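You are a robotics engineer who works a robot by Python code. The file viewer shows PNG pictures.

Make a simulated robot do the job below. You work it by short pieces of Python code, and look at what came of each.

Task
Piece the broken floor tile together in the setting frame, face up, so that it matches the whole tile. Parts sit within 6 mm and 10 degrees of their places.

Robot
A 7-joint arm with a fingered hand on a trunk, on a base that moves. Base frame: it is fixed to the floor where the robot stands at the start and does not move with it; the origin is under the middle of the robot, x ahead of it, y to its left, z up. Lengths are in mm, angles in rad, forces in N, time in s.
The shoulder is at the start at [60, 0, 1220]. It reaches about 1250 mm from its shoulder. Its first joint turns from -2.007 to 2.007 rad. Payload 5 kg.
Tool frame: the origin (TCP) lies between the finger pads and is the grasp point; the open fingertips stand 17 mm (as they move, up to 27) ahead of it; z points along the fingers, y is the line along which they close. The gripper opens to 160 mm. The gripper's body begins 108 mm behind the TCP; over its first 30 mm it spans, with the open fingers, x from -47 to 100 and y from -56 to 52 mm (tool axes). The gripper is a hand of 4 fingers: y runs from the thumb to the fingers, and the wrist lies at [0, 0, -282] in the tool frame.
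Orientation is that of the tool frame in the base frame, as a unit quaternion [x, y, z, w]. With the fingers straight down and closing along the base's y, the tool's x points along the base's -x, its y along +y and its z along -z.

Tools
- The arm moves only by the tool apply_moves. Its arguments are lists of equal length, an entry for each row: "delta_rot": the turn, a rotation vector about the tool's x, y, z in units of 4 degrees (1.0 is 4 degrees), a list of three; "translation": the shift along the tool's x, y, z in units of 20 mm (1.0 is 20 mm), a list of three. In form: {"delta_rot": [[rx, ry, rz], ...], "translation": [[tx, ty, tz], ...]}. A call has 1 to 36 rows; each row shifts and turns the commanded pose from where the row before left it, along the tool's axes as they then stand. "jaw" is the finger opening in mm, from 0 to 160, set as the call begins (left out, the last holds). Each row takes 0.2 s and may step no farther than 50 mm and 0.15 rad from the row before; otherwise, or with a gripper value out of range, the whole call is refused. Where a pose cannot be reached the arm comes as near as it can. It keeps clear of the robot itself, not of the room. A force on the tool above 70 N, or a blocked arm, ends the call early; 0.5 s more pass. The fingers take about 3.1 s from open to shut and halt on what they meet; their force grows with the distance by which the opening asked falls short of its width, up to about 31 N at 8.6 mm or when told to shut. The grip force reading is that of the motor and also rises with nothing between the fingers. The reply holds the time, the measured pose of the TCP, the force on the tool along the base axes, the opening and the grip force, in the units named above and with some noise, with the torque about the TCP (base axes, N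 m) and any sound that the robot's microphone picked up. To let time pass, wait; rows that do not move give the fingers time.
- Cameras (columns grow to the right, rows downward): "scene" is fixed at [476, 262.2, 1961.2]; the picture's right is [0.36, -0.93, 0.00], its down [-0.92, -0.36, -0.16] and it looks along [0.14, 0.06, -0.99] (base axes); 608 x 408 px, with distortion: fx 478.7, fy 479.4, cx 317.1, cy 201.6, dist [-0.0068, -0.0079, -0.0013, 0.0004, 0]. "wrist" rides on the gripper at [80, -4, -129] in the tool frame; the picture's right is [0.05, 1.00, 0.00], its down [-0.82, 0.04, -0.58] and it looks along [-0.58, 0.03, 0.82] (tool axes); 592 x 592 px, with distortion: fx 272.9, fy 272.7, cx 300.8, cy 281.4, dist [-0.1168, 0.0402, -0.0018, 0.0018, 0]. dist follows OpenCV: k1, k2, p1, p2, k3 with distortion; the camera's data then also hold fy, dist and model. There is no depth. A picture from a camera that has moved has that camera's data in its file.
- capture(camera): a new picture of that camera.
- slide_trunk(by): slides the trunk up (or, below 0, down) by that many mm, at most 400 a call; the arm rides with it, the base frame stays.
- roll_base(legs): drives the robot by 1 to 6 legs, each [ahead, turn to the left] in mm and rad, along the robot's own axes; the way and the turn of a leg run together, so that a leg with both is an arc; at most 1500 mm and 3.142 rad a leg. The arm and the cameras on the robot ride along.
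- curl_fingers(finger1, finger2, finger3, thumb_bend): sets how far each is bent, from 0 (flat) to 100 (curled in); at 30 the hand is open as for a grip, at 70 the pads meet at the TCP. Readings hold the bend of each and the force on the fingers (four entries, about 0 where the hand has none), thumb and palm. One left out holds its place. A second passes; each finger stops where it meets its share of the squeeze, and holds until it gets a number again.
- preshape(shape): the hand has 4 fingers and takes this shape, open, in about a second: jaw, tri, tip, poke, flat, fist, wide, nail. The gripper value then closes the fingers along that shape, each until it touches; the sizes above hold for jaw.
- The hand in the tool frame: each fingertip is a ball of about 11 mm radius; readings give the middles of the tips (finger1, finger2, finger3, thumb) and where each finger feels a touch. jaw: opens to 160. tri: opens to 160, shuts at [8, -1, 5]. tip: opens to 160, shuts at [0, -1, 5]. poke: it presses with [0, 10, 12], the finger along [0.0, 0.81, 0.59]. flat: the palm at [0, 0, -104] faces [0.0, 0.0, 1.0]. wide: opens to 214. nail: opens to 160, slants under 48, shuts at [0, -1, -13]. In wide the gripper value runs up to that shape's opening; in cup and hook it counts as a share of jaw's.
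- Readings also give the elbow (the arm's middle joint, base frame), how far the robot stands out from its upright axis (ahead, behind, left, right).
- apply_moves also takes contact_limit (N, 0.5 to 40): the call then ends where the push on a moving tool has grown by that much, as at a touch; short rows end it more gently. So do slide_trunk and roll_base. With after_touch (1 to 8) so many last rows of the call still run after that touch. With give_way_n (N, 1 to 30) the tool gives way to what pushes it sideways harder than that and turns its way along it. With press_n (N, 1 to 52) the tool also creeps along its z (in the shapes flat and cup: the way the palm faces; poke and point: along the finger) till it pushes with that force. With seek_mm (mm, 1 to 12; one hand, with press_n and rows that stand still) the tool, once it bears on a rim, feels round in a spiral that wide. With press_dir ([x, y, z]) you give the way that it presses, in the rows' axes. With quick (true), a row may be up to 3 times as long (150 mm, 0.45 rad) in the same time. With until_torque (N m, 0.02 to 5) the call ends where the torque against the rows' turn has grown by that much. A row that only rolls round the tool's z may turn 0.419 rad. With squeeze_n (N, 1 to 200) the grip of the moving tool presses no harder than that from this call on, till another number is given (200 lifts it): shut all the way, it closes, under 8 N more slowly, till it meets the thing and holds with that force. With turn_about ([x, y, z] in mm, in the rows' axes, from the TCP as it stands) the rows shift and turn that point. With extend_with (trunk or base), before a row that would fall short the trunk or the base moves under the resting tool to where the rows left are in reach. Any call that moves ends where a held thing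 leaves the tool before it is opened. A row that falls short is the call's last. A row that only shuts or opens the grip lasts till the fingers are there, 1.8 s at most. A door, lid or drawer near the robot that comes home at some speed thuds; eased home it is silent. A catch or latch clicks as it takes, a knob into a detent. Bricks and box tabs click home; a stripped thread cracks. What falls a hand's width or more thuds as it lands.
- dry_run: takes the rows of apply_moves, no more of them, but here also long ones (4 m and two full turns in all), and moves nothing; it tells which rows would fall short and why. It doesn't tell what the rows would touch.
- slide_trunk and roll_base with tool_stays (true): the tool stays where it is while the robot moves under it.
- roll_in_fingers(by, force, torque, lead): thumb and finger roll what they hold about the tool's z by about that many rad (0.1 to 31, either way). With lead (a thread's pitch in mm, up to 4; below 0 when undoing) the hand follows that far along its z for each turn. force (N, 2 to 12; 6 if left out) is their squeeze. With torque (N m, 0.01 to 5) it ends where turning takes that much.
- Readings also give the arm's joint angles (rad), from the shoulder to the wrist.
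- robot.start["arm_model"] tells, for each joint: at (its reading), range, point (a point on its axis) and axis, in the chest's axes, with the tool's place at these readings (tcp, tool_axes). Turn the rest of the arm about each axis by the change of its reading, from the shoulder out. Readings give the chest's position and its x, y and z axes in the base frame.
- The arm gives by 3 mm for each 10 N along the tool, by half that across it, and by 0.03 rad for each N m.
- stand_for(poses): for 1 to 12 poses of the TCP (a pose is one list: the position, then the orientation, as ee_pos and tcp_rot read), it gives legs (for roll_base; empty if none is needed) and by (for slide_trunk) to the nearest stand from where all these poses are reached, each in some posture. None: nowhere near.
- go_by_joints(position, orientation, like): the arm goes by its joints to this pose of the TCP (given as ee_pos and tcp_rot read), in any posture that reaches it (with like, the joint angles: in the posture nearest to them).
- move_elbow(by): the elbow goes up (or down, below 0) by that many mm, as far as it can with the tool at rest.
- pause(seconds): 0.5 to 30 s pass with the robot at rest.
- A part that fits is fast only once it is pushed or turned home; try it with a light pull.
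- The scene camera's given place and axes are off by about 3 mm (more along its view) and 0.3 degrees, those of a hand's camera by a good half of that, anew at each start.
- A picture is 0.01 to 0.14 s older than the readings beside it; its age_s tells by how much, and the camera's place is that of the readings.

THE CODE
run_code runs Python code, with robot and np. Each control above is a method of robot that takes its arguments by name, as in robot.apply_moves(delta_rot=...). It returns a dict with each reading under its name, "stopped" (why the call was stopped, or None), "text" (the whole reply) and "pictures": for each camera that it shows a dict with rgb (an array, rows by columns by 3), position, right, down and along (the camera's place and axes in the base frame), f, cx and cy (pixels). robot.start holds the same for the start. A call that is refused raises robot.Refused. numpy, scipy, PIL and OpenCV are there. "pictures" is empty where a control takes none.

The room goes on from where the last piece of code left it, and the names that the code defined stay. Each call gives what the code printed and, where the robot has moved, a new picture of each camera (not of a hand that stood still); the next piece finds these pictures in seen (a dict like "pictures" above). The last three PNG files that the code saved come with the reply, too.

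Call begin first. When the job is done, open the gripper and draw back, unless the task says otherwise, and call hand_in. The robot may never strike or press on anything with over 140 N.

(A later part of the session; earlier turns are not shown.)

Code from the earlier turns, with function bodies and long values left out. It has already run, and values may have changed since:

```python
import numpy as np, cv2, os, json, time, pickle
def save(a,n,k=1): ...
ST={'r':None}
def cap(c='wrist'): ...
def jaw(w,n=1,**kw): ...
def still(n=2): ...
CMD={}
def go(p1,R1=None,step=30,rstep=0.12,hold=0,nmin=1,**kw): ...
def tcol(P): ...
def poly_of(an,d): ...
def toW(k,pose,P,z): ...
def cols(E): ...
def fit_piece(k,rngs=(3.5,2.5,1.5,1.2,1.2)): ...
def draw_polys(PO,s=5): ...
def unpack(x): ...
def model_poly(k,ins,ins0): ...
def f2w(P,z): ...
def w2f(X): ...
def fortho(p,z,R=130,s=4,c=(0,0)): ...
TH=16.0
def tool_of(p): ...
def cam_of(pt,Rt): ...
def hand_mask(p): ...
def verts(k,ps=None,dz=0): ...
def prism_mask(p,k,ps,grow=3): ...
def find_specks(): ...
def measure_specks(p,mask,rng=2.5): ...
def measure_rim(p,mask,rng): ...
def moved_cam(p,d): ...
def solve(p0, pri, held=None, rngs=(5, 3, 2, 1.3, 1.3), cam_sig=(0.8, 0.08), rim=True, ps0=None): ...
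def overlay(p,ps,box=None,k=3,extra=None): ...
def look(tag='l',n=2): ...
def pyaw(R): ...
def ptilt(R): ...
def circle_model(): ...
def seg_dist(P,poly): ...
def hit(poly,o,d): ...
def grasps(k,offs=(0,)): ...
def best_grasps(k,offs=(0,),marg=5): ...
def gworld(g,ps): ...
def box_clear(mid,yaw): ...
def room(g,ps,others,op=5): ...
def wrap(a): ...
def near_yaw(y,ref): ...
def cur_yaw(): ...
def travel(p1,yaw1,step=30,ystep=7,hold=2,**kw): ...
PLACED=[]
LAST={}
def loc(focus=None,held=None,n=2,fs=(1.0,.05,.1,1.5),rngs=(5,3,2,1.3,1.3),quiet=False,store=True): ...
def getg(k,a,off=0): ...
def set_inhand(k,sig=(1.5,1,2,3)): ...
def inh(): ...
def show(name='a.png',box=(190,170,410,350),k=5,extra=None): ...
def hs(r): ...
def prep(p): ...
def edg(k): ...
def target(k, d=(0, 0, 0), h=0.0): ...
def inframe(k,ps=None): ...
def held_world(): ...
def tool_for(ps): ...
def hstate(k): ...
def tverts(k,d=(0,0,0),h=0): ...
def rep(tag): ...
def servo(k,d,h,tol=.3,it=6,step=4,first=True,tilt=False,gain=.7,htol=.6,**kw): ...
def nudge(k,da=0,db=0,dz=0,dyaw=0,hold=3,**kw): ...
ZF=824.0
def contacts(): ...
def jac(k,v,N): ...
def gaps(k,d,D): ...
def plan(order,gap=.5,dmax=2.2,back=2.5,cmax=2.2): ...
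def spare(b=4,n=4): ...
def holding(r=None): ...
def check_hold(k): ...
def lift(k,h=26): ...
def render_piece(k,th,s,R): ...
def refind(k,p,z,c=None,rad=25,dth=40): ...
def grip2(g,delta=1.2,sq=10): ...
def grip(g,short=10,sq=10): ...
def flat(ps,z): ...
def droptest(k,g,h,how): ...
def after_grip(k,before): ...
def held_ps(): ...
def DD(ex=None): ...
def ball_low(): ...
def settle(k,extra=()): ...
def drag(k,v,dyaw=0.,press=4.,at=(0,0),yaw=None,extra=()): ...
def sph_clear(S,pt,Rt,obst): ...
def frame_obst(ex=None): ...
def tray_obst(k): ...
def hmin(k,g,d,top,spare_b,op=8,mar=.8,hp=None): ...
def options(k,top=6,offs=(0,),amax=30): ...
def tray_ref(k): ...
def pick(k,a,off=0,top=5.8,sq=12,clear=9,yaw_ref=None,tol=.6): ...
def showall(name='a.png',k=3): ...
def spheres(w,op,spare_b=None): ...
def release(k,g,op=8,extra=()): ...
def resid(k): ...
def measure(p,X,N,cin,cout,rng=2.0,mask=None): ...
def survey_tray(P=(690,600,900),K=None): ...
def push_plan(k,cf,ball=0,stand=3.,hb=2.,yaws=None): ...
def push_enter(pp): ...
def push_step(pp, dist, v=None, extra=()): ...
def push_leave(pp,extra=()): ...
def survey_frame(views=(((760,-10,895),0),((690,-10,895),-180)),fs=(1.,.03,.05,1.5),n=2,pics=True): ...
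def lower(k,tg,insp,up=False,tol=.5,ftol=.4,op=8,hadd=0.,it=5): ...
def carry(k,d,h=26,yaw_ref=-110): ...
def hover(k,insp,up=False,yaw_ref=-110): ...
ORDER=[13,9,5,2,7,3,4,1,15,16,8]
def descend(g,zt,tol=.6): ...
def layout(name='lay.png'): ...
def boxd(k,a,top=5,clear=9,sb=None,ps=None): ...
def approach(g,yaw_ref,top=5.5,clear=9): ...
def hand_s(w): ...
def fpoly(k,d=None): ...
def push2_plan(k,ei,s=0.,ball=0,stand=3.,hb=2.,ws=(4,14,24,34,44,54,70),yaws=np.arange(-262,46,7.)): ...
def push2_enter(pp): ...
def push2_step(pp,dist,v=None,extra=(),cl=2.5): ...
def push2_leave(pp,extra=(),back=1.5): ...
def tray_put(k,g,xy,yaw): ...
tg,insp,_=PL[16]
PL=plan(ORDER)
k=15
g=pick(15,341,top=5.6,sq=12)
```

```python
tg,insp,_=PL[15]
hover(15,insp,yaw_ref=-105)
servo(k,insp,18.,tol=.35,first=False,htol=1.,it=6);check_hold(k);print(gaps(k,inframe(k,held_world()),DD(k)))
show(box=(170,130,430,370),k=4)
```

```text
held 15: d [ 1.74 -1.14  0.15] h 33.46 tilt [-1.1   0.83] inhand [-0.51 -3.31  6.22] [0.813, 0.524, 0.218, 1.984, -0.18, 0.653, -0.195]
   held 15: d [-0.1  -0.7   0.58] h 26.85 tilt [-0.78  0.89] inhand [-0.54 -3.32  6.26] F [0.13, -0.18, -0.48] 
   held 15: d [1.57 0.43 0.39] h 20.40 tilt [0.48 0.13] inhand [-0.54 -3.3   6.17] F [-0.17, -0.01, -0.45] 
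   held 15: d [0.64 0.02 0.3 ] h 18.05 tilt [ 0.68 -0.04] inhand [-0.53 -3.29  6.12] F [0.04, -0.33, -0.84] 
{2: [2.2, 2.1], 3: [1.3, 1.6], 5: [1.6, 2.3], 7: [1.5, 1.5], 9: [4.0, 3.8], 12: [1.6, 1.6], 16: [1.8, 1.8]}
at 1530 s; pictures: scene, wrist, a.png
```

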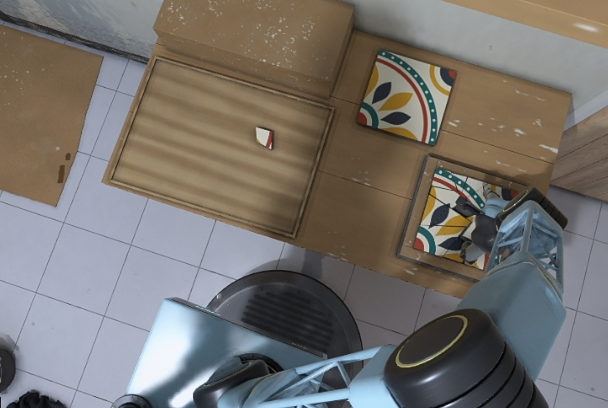

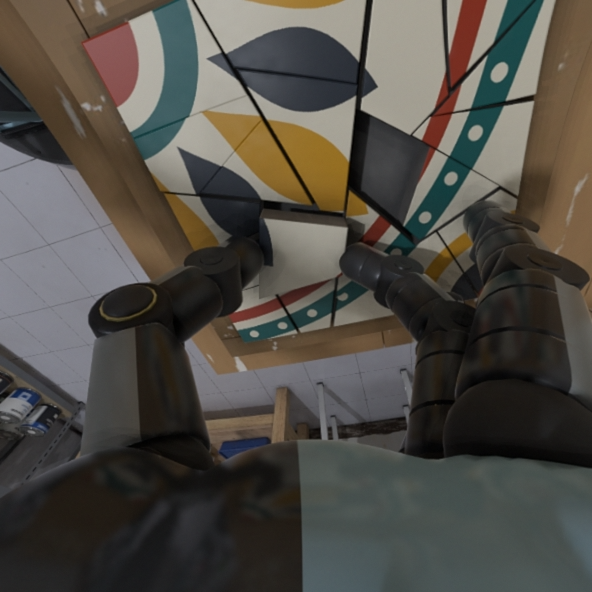

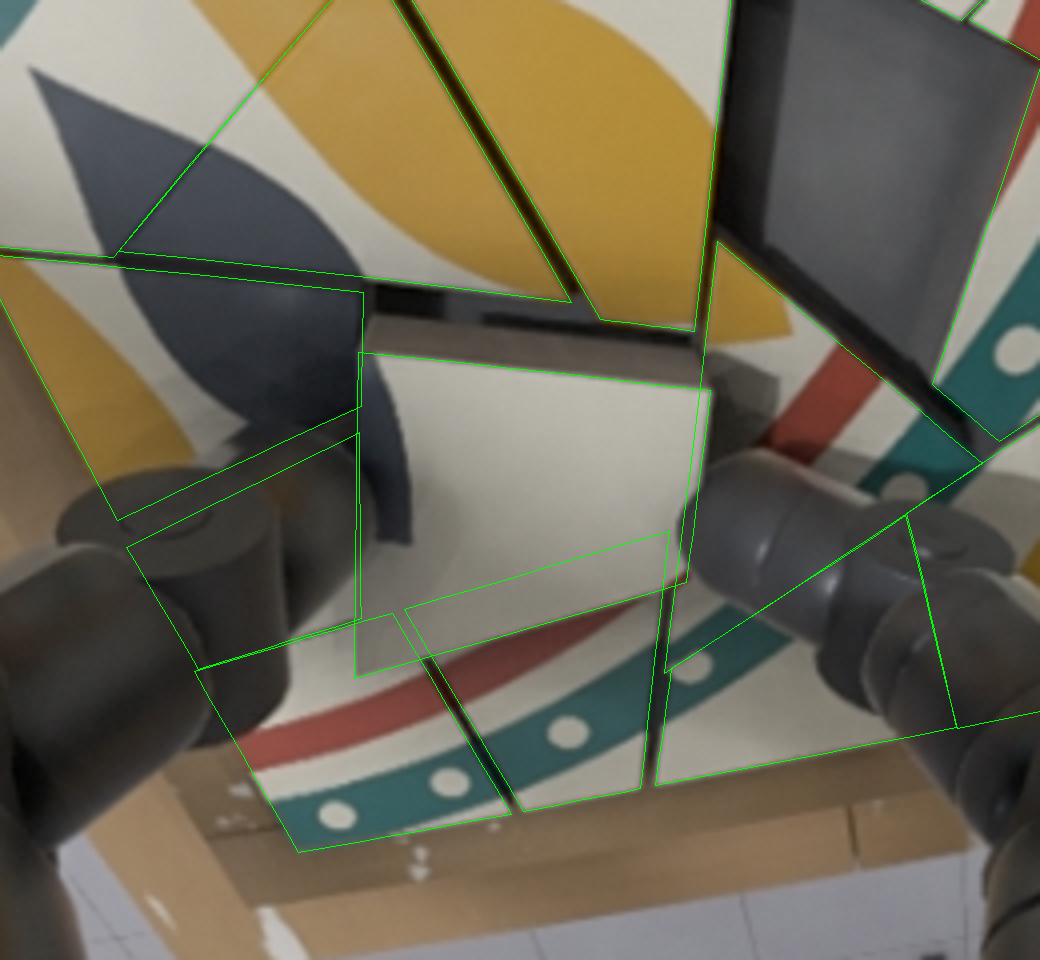

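```python
h=hmin(k,g,insp,0,27,8,hp=1,mar=.6)+.3;print(h)
r=nudge(k,db=.15,dz=-2.8,contact_limit=2.);check_hold(k);print(gaps(k,inframe(k,held_world()),DD(k)),ball_low())
if not r['stopped']:
    r=servo(k,insp,h,it=4,tol=.5,step=1.5,htol=.7,contact_limit=2.);check_hold(k);print(gaps(k,inframe(k,held_world()),DD(k)),ball_low())
```

```text
12.55
   held 15: d [0.52 0.82 0.38] h 14.69 tilt [0.3  0.14] inhand [-0.54 -3.31  6.2 ] Fab [-0.3  0.2] Fz -0.66 10.0 9.4 
{2: [1.8, 1.7], 3: [2.2, 2.3], 5: [1.2, 1.9], 7: [1.9, 1.8], 9: [3.4, 3.1], 12: [2.4, 2.4], 16: [1.0, 1.1]} [19.8, 19.9, 19.2, 18.9]
   held 15: d [-0.36 -0.53  0.52] h 11.75 tilt [-0.04  0.23] inhand [-0.53 -3.32  6.25] F [0.04, 0.03, -0.76] 
   held 15: d [ 0.73 -0.25  0.7 ] h 12.45 tilt [-0.44  0.04] inhand [-0.48 -3.29  6.17] F [-0.08, 0.11, -0.92] 
{2: [2.4, 2.2], 3: [1.2, 1.1], 5: [2.0, 2.5], 7: [1.5, 1.2], 9: [4.4, 4.0], 12: [1.1, 1.1], 16: [1.8, 1.9]} [17.6, 17.7, 16.9, 16.6]
at 1533 s; pictures: scene, wrist
```

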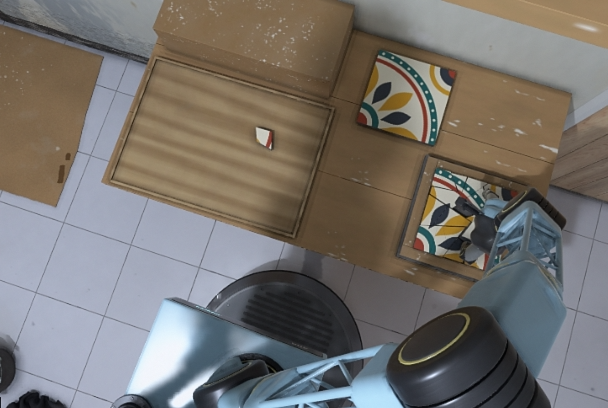

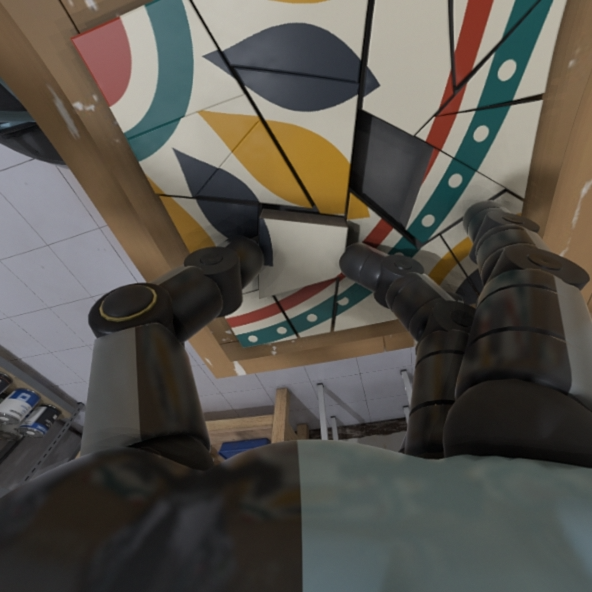

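```python
release(15,g,op=8,extra=[16,7,3]);show(box=(170,130,430,370),k=4)
PL=plan(ORDER)
for j in PL: print(j,[np.round(x,2) for x in PL[j]],gaps(j,PL[j][1],DD(j)))
for j in [16,7,3]: print(j,inframe(j).round(2))
options(8,top=5.6)
```

```text
released 15 at [ 0.73 -0.25  0.7 ] h 12.5 -> [ 1.36 -0.73  1.12] (158, 158, 0.12) (free fit h -0.31 tilt [ 0.3 -0. ]) gaps {2: [3.1, 2.8], 3: [0.9, 0.4], 5: [3.0, 3.2], 7: [1.0, 0.4], 9: [4.8, 4.1], 12: [0.4, 0.3], 16: [1.8, 2.1]}
8 [array([-0.  , -0.  ,  0.18]), array([ 0.15, -1.09,  0.18]), np.float64(1.67)] {1: [1.7, 2.0], 4: [1.7, 1.9], 7: [2.5, 2.4], 18: [2.4, 2.5], 16: [1.7, 1.7]}
16 [0.33 0.59 0.18]
7 [ 0.01 -2.51  0.1 ]
3 [ 0.23 -0.17  0.5 ]
8 a160 off0 ang3 w37 m9 yaw23->74 | room 99.0 spare 99.0 box 99 | h(spare down) 13.2 h(up) 13.2
8 a340 off0 ang3 w37 m9 yaw-157->-106 | room 99.0 spare 99.0 box 76 | h(spare down) 13.2 h(up) 13.2
8 a45 off0 ang8 w37 m11 yaw-92->-42 | room 99.0 spare 99.0 box 20 | h(spare down) 13.2 h(up) 13.2
8 a225 off0 ang8 w37 m11 yaw88->139 | room 99.0 spare 99.0 box 58 | h(spare down) 13.2 h(up) 13.2
at 1537 s; pictures: scene, wrist, a.png
```

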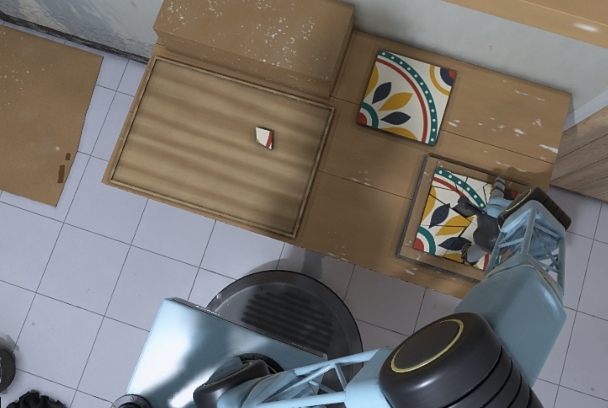

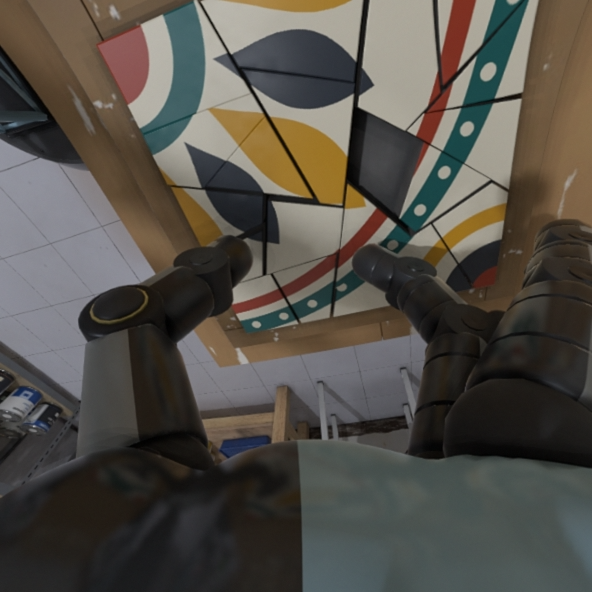

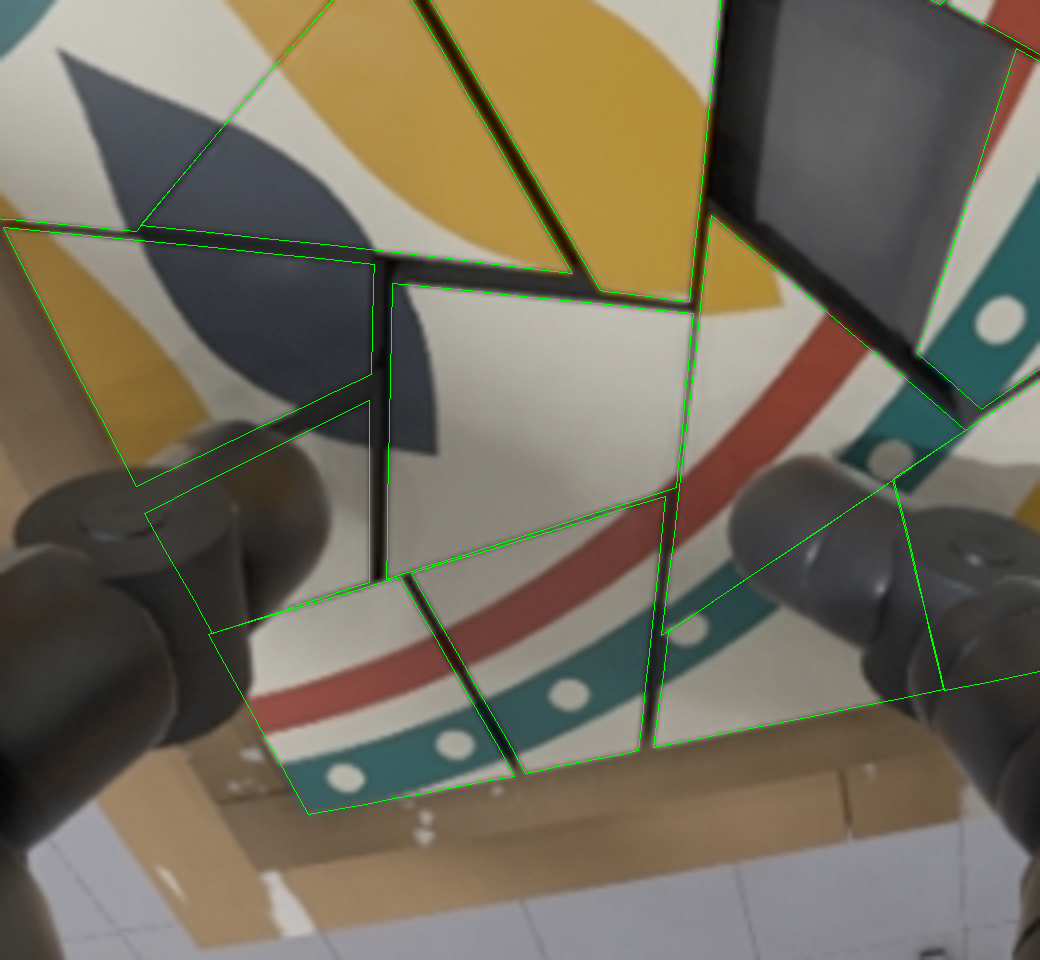

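```python
k=8;g=pick(8,340,top=5.7,sq=12)
tg,insp,_=PL[8]
hover(8,insp,yaw_ref=-106)
servo(k,insp,18.,tol=.35,first=False,htol=1.,it=6);check_hold(k);print(gaps(k,inframe(k,held_world()),DD(k)))
show(box=(170,130,430,370),k=4)
```

```text
loc tool [741.36 515.77 849.36] err [1.04 1.43 1.97] [ 0.03 -0.17  0.1 ] sd [0.63 0.63 0.42] {8: (144, 150, 0.11)}
  at grip: err(tool) [-1.26 -0.83  0.65] it 6 [-0.5, -0.7, 0.5]
  grip open 32.6 gf 12.0 bend [23.0, 63.0, 23.0, 61.0] ff [0.0, 10.7, 0.0, 0.0, 10.4, 0.0] tips [[29.8, 98.9, 5.0], [0.0, 24.9, 6.1], [-30.3, 98.9, 3.7], [-0.8, -29.1, 3.6]]
  on tray: bias -0.77 shift [-0.3   1.77  0.  ] turn -0.37 tilt [-0.37  0.68] inhand [ 2.31 -0.76  3.98] (111, 150, 0.05)
  lifted: z 850.9 tilt [-0.88  1.04] inhand [ 2.36 -0.78  3.91] -> [ 2.39 -0.81  3.86] F [-0.03, -0.38, -0.64] (98, 150, 0.06) [0.1, 10.7, 0.0, 0.0, 10.5, 0.0] [23.0, 63.0, 23.0, 61.0]
   held 8: d [1.22 0.11 0.56] h 36.84 tilt [-0.34  0.33] inhand [ 2.6  -0.43  3.8 ] [0.817, 0.574, 0.354, 1.913, -0.304, 0.709, 0.01]
   held 8: d [ 0.4  -1.28  0.14] h 26.30 tilt [-0.32  0.45] inhand [ 2.58 -0.42  3.84] F [0.15, -0.34, -0.24] 
   held 8: d [-0.21 -0.89  0.1 ] h 19.26 tilt [-0.1  -0.02] inhand [ 2.59 -0.42  3.82] F [0.27, -0.37, -0.4] 
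   held 8: d [-0.09 -0.93  0.05] h 18.11 tilt [-0.13 -0.2 ] inhand [ 2.68 -0.43  3.66] F [-0.21, 0.09, -0.63] 
{1: [1.9, 2.3], 4: [1.6, 1.9], 7: [2.3, 2.3], 18: [2.5, 2.5], 16: [1.5, 1.4]}
at 1576 s; pictures: scene, wrist, a.png
```

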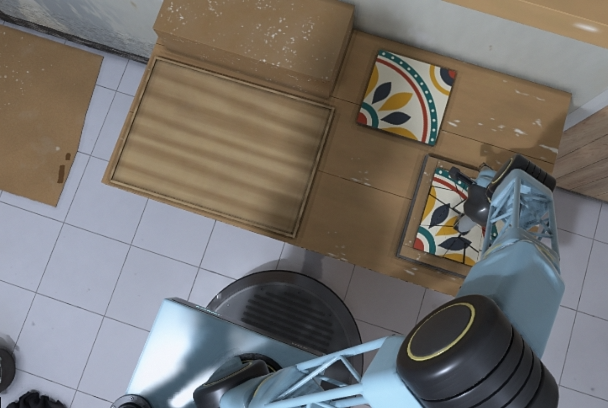

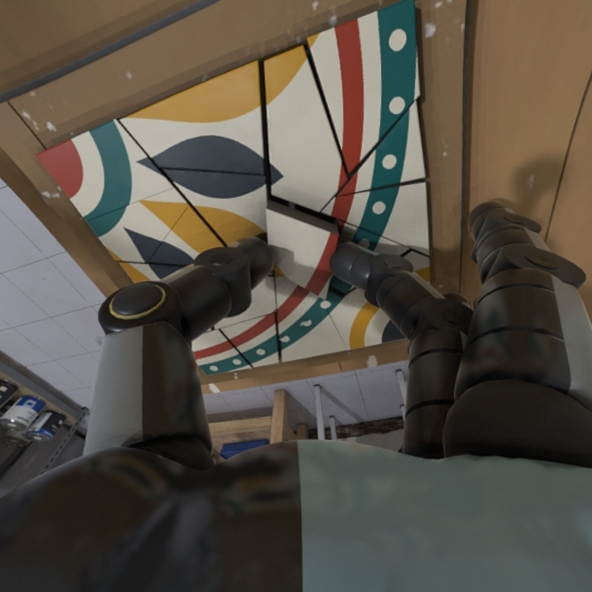

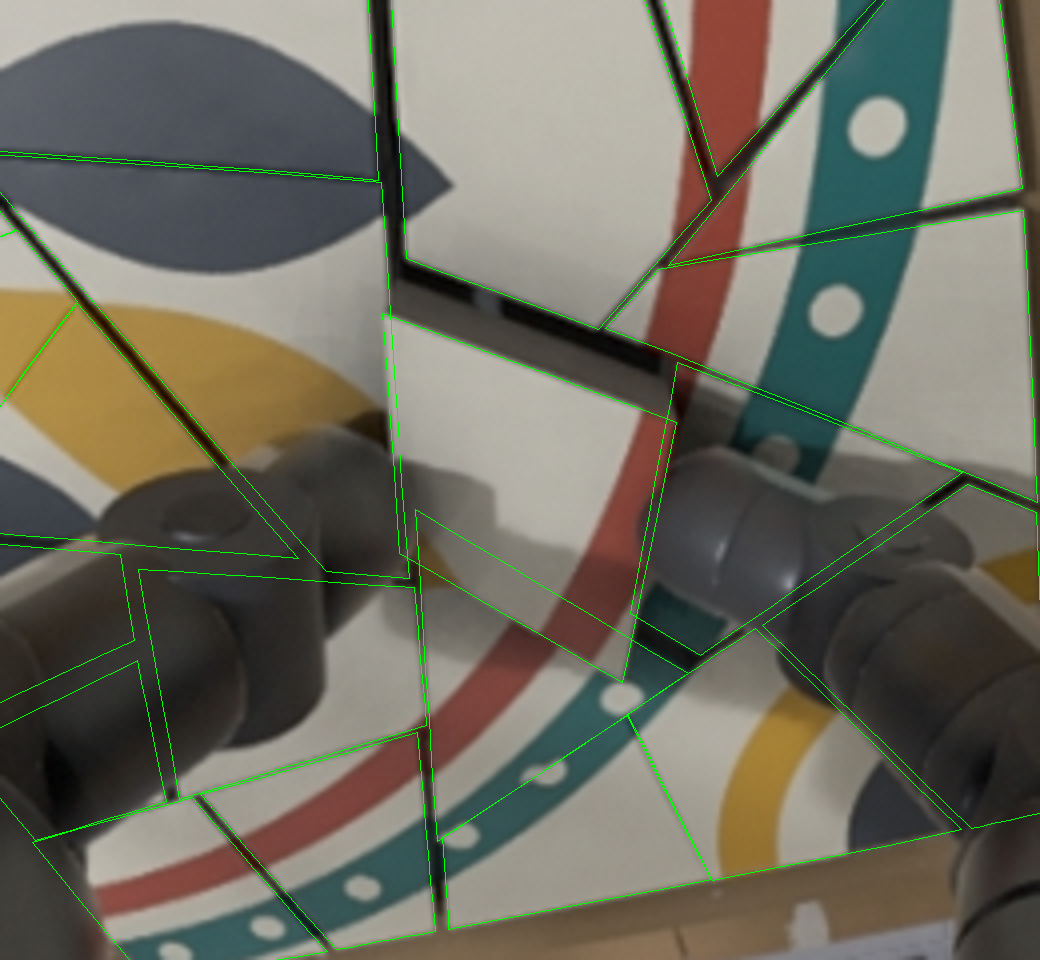

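```python
h=hmin(k,g,insp,0,27,8,hp=1,mar=.6);print(h,ball_low())
r=nudge(k,da=.15,dz=-2.4,contact_limit=2.);check_hold(k);print(gaps(k,inframe(k,held_world()),DD(k)),ball_low())
if not r['stopped']:
    dz=16.7-min(ball_low()[:2]);e=np.array(insp[:2])-inframe(k,held_world())[:2]
    r=nudge(k,da=.6*e[0],db=.6*e[1],dz=dz,contact_limit=2.);check_hold(k);print(gaps(k,inframe(k,held_world()),DD(k)),ball_low())
```

```text
14.5 [20.9, 20.4, 22.3, 22.2]
   held 8: d [ 1.26 -1.79  0.06] h 16.59 tilt [0.02 0.04] inhand [ 2.57 -0.39  3.87] Fab [-0.2 -0.1] Fz -0.36 10.7 10.4 
{1: [0.3, 0.7], 4: [1.5, 1.8], 7: [2.8, 2.9], 18: [2.3, 2.4], 16: [3.0, 2.9]} [19.6, 19.1, 21.0, 20.9]
   held 8: d [ 0.25 -1.32  0.06] h 13.89 tilt [0.1  0.25] inhand [ 2.53 -0.38  3.95] Fab [-0.1 -0. ] Fz -0.56 10.7 10.4 
{1: [1.5, 1.8], 4: [1.7, 2.0], 7: [2.3, 2.4], 18: [2.6, 2.6], 16: [1.9, 1.8]} [17.0, 16.5, 18.4, 18.2]
at 1578 s; pictures: scene, wrist
```

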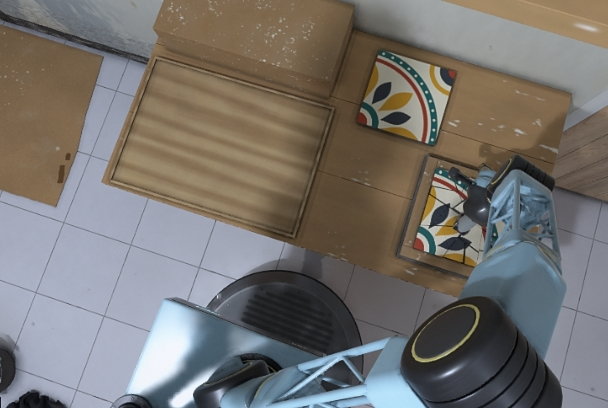

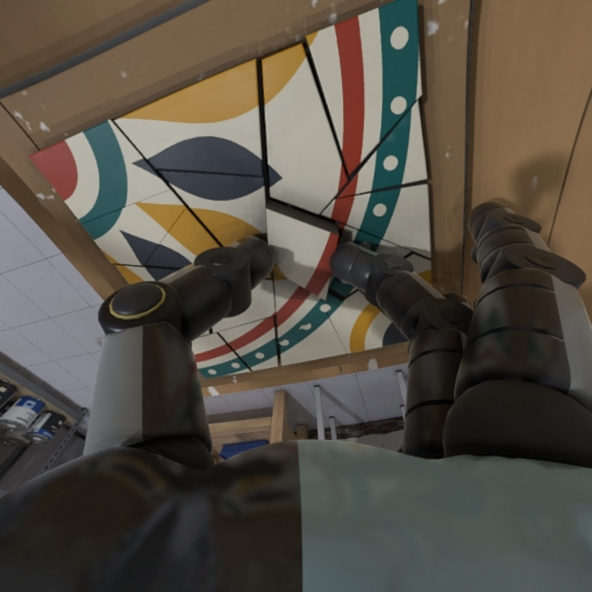

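```python
release(8,g,op=8,extra=[16,7,1]);show('b.png',box=(170,130,430,370),k=4)
survey_frame(views=(((690,-10,905),-180),((770,-10,905),0)))
```

```text
released 8 at [ 0.25 -1.32  0.06] h 13.9 -> [ 1.29 -2.43  1.97] (135, 150, 0.06) (free fit h 0.01 tilt [-0.2 -0. ]) gaps {1: [1.0, 0.0], 4: [2.9, 2.2], 7: [3.5, 2.2], 18: [2.4, 2.8], 16: [2.4, 3.5]}
20: [ 0.87 -0.85  0.32] spread [0.1  0.04 0.15] n2 | 14: [ 0.87 -0.49 -0.27] spread [0.08 0.24 0.01] n2 | 11: [ 2.07 -0.03 -0.05] spread [0.04 0.26 0.01] n2 | 17: [-0.63  1.14 -0.03] spread [0.13 0.15 0.02] n2 | 6: [-0.49 -0.07  0.04] spread [0.07 0.12 0.05] n2 | 19: [0.43 0.09 2.85] spread [0.13 0.   0.1 ] n2 | 10: [ 1.24  0.86 -0.11] spread [0.08 0.13 0.01] n2 | 18: [ 1.1  -0.63 -0.17] spread [0.01 0.18 0.12] n2 | 12: [-0.55 -0.5   0.12] spread [0.04 0.23 0.05] n2 | 13: [-0.75  2.46  0.03] spread [0.12 0.18 0.24] n2 | 9: [-1.36  3.85 -0.3 ] spread [0.03 0.27 0.11] n2 | 4: [ 0.77 -1.25  0.68] spread [0.03 0.11 0.03] n2 | 5: [-0.21 -1.29  1.28] spread [0.01 0.14 0.11] n2 | 2: [ 0.54  1.94 -0.07] spread [0.11 0.13 0.04] n2 | 7: [-0.03 -2.58  0.13] spread [0.03 0.17 0.02] n2 | 3: [ 0.35 -0.1   0.53] spread [0.17 0.25 0.04] n2 | 1: [1.76 0.1  0.72] spread [0.04 0.17 0.02] n2 | 16: [0.31 0.68 0.16] spread [0.08 0.16 0.03] n2 | 15: [ 1.41 -0.66  0.98] spread [0.13 0.2  0.04] n2 | 8: [ 1.35 -2.44  2.  ] spread [0.06 0.16 0.01] n2 |
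at 1593 s; pictures: scene, wrist, b.png, a.png
```

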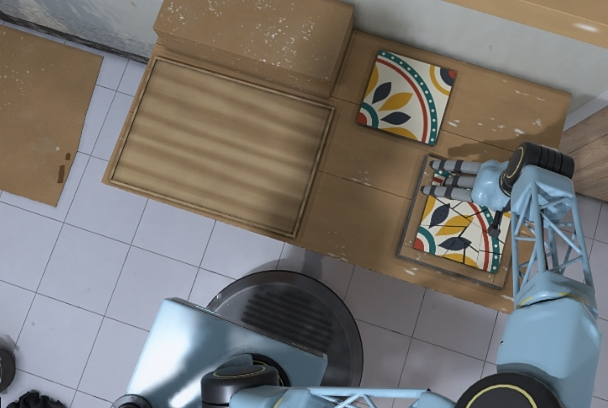

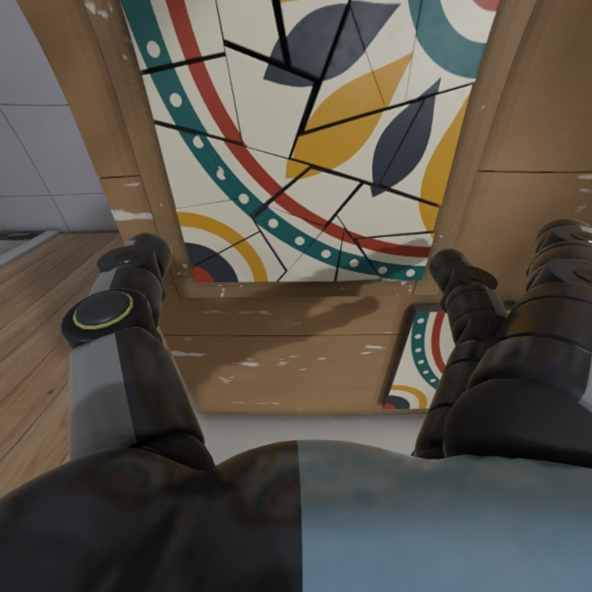

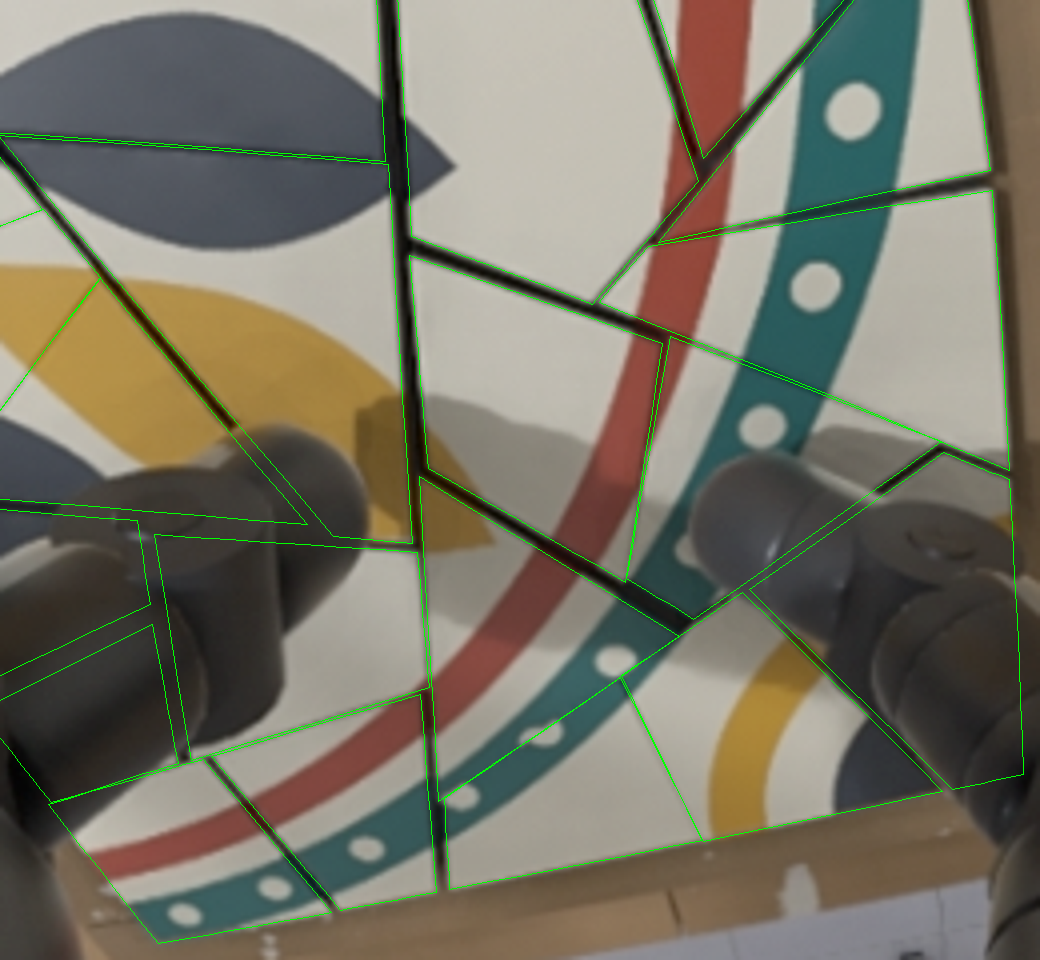

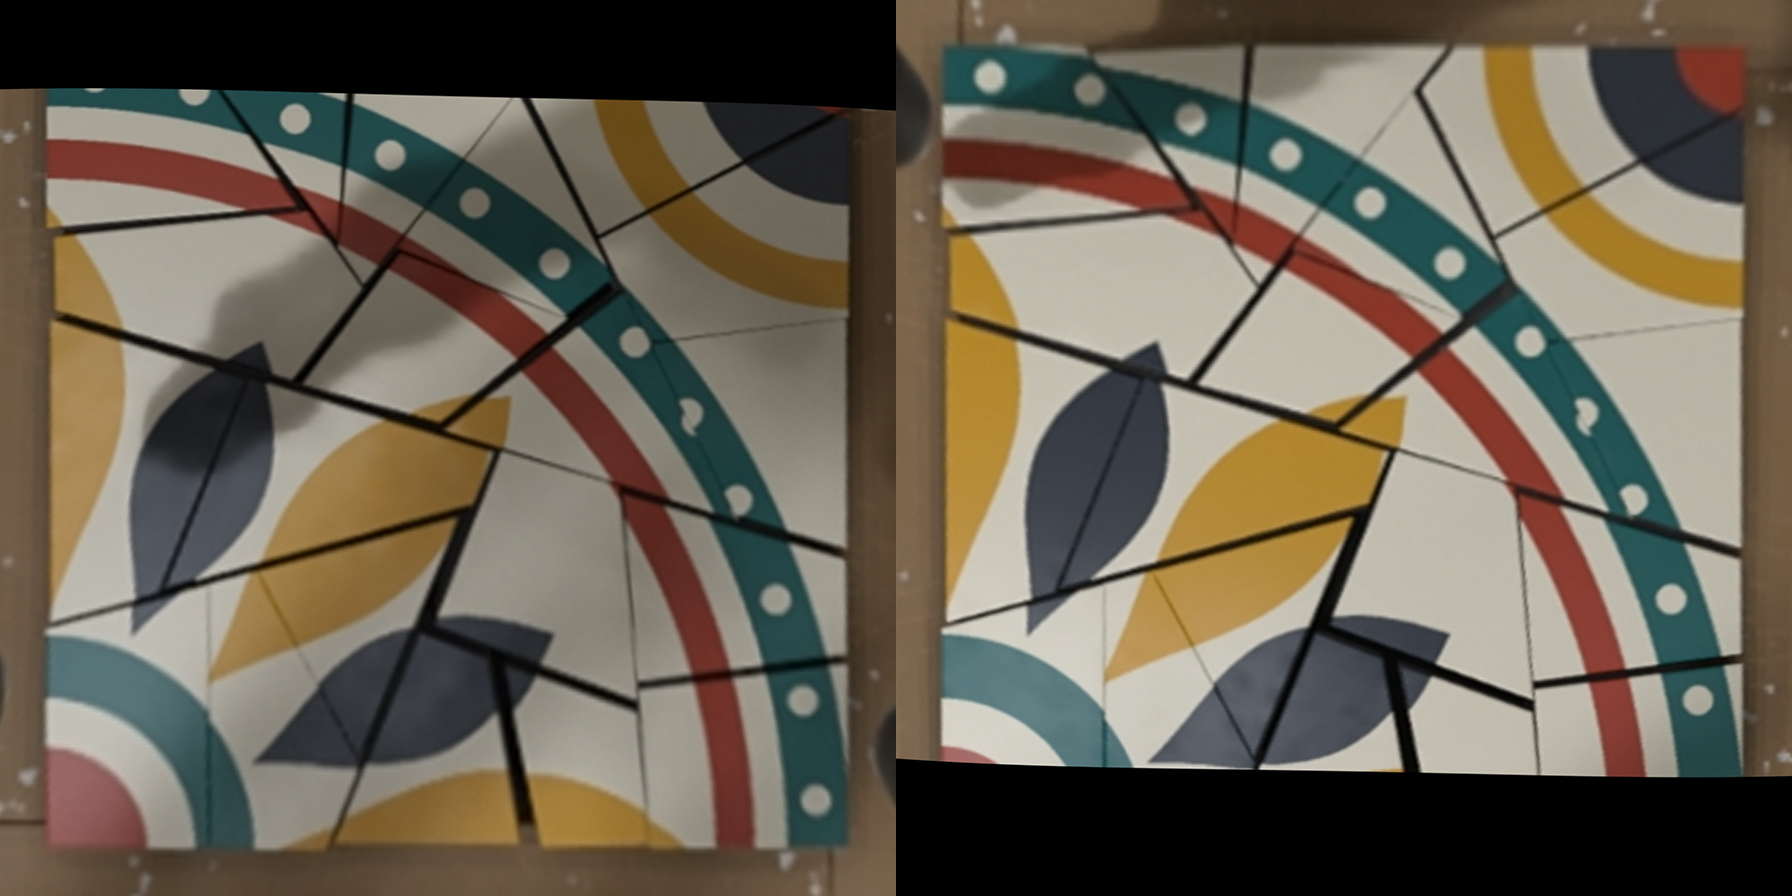

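```python
res={}
for P,yw in (((760,-10,925),0),((726,-45,925),-90),((690,-10,925),-180)):
    travel(P,yw,jaw=150.,hold=3)
    loc(list(PLACED),fs=(1.,1.,3,1.5),rngs=(4,3,2,1.3,1.3),quiet=True,store=False,n=2)
    for j in LAST['K']:
        inf=LAST['info'].get(j,(0,1))
        if inf[0]>.5*inf[1]:
            t,R=LAST['ps'][j];res.setdefault(j,[]).append(np.r_[t[2]-ZF-TH,ptilt(R)])
for j in sorted(PLACED):
    a=np.array(res.get(j,[[np.nan]*3]));d=inframe(j);print(j,'off %.1f mm %.1f deg | h %.1f tilt %s n%d'%(np.hypot(*d[:2]),d[2],a[:,0].mean(),a[:,1:].mean(0).round(1),len(a)))
go(CMD['p']*[1,1,0]+[0,0,980],step=20)
r=travel([520,60,1040],-90,step=25,hold=2);r=jaw(160.,3);print(r['ee_pos'],r['opening'],r['force'],r['stopped'])
a=robot.start['pictures']['scene']['rgb'];b=cap('scene');b=b['rgb'] if 'rgb' in b else b
save(np.vstack([a[:330,60:600],b[:330,60:600]]),'a.png',2)
```

```text
1 off 1.8 mm 0.7 deg | h -0.3 tilt [ 0.6 -1.2] n3
2 off 2.0 mm -0.1 deg | h -0.6 tilt [ 0.5 -0.5] n3
3 off 0.4 mm 0.5 deg | h -0.3 tilt [-0.3 -0.7] n3
4 off 1.5 mm 0.7 deg | h -0.3 tilt [-0.1 -0.2] n3
5 off 1.3 mm 1.3 deg | h -0.3 tilt [-0.3 -0.7] n3
6 off 0.5 mm 0.0 deg | h -0.2 tilt [0.3 0.6] n3
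7 off 2.6 mm 0.1 deg | h 0.5 tilt [ 0.4 -0.4] n3
8 off 2.8 mm 2.0 deg | h 0.0 tilt [-0.3 -0.1] n3
9 off 4.1 mm -0.3 deg | h 0.1 tilt [-0.  -0.1] n3
10 off 1.5 mm -0.1 deg | h 0.0 tilt [-0.4 -0.2] n3
11 off 2.1 mm -0.1 deg | h -0.3 tilt [ 0.6 -1. ] n3
12 off 0.7 mm 0.1 deg | h -0.2 tilt [ 0.3 -0.7] n3
13 off 2.6 mm 0.0 deg | h -0.0 tilt [0.2 0.4] n3
14 off 1.0 mm -0.3 deg | h 0.0 tilt [ 0.2 -0.3] n3
15 off 1.6 mm 1.0 deg | h -0.3 tilt [-0.  -0.4] n3
16 off 0.7 mm 0.2 deg | h -0.2 tilt [0.2 0.6] n3
17 off 1.3 mm -0.0 deg | h -0.0 tilt [0.  0.5] n3
18 off 1.3 mm -0.2 deg | h 0.1 tilt [ 0.6 -0.6] n3
19 off 0.4 mm 2.8 deg | h 0.0 tilt [0.7 0.5] n3
20 off 1.2 mm 0.3 deg | h 0.3 tilt [-0.4  0.5] n3
[518.3, 61.4, 1040.1] 159.6 [-0.8, -1.3, 0.8] None
at 1609 s; pictures: scene, wrist, a.png
```

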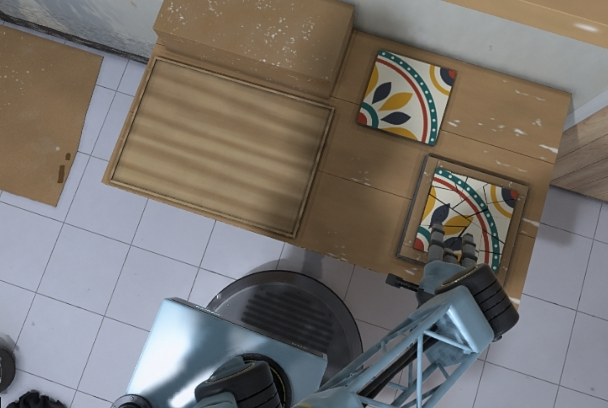

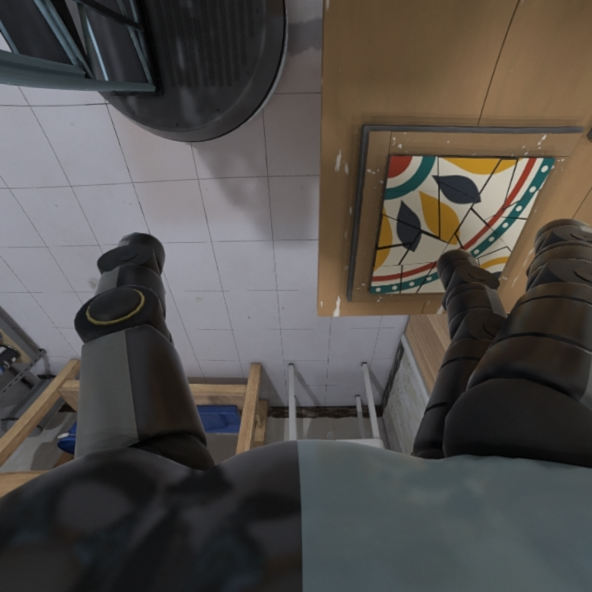

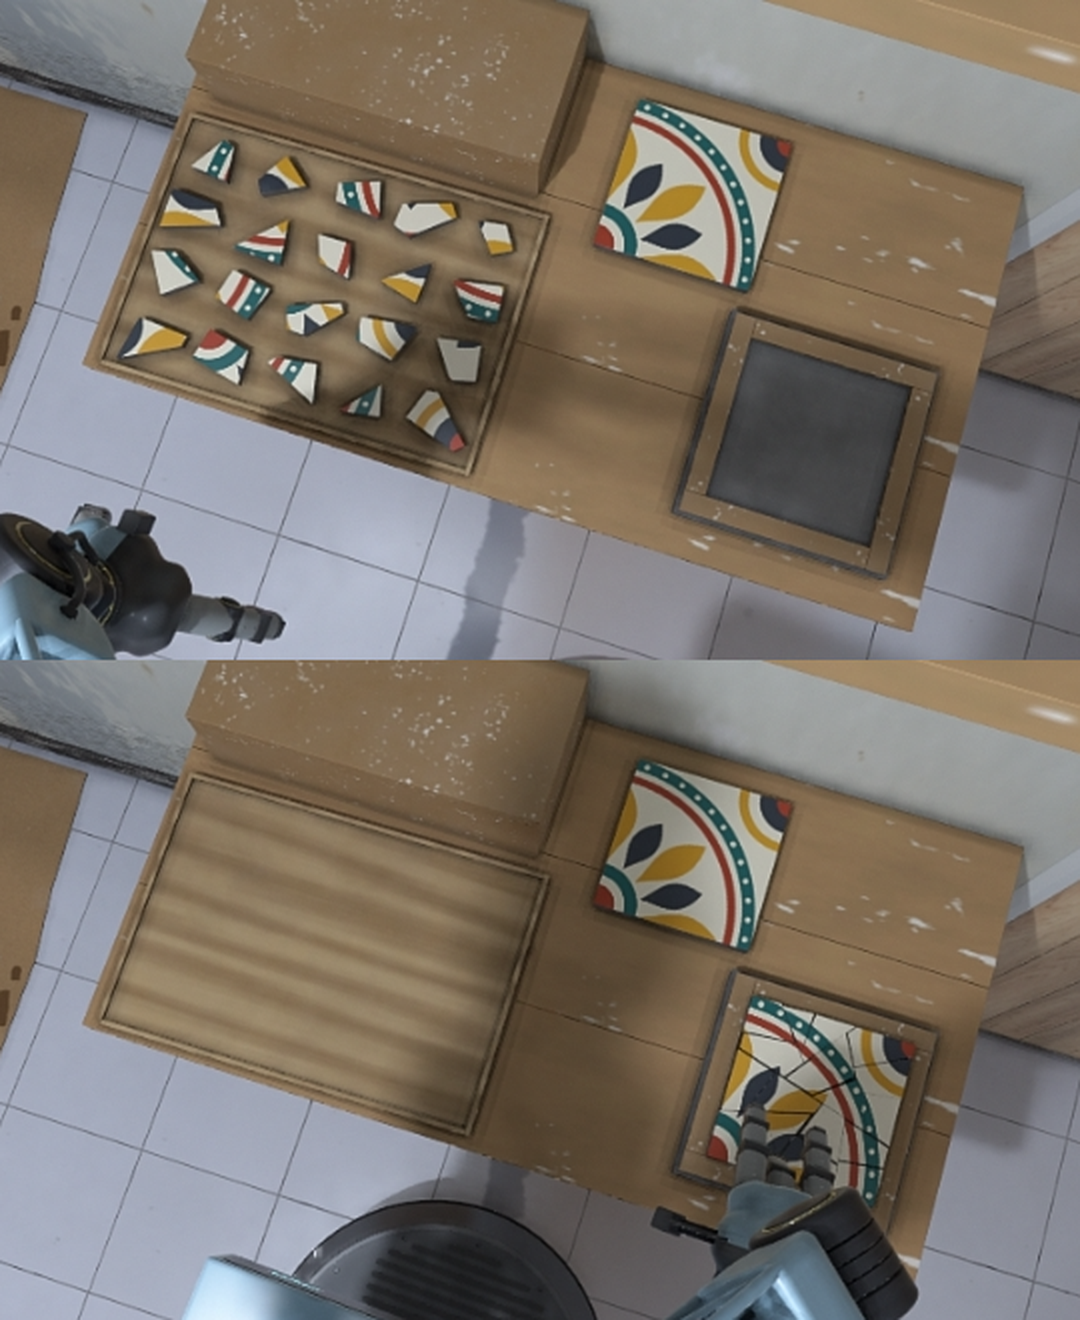

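```python
travel([620,120,1050],-90,step=25,hold=0);r=travel([630,480,1050],-90,step=25,hold=3);print(r['ee_pos'],r['opening'],r['force'],r['finger forces'],r['stopped'])
b=cap('scene');b=b['rgb'] if 'rgb' in b else b
save(b[30:310,340:560],'a.png',4)
```

```text
[631.0, 479.9, 1047.9] 159.6 [0.3, 0.5, 1.2] [0.1, 0.0, 0.0, 0.1, 0.0, 0.0] None
at 1615 s; pictures: scene, wrist, a.png
```

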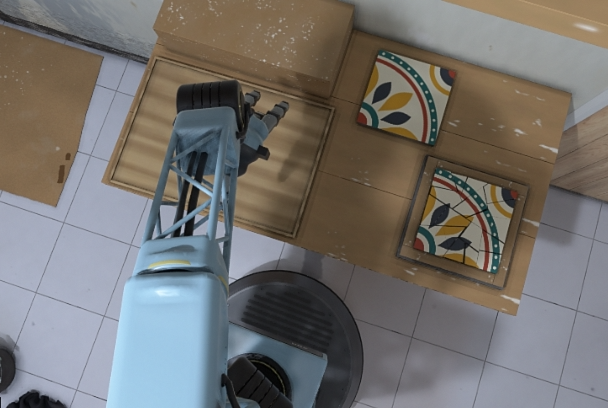

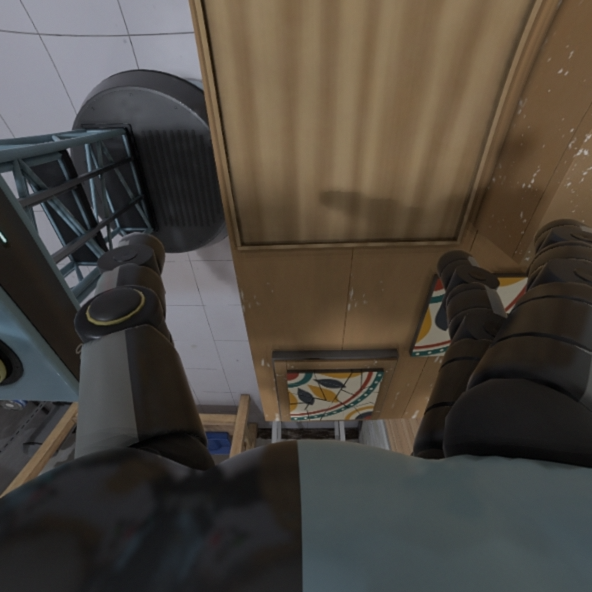

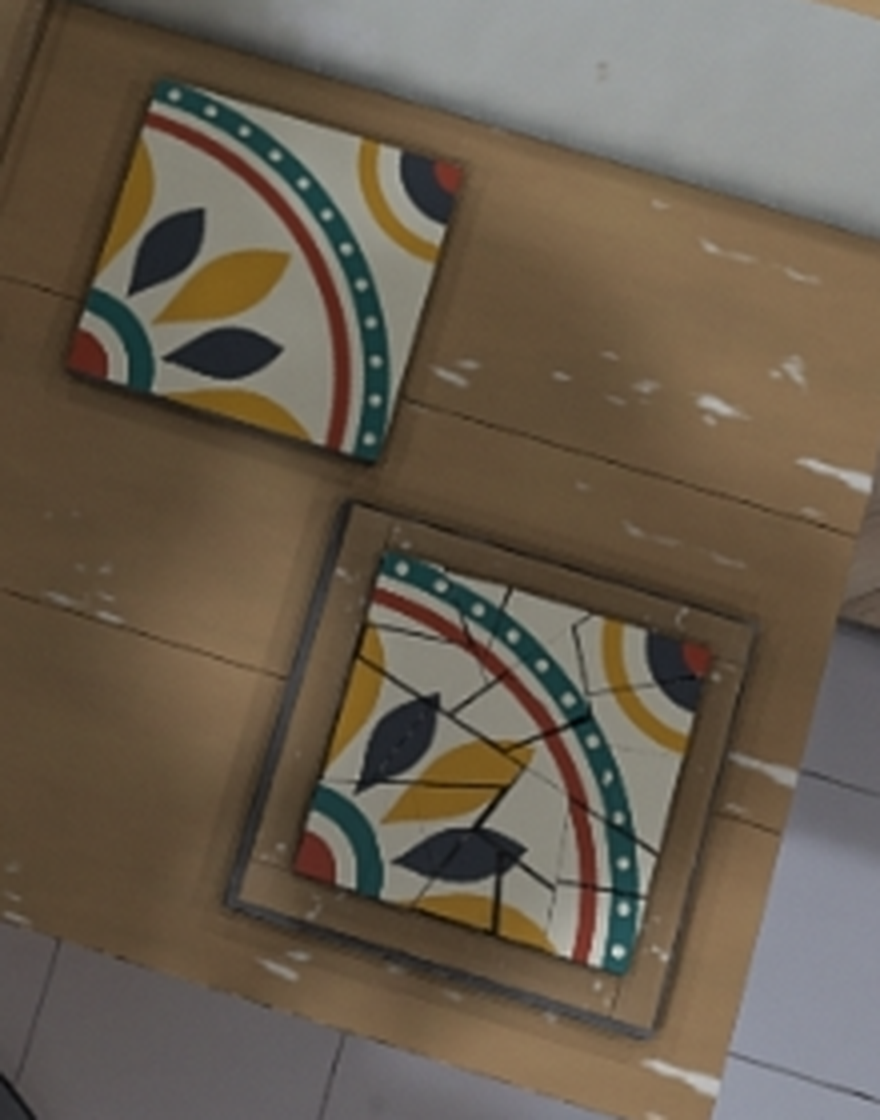

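Request:
hand_in()

```text
Handed in.
```

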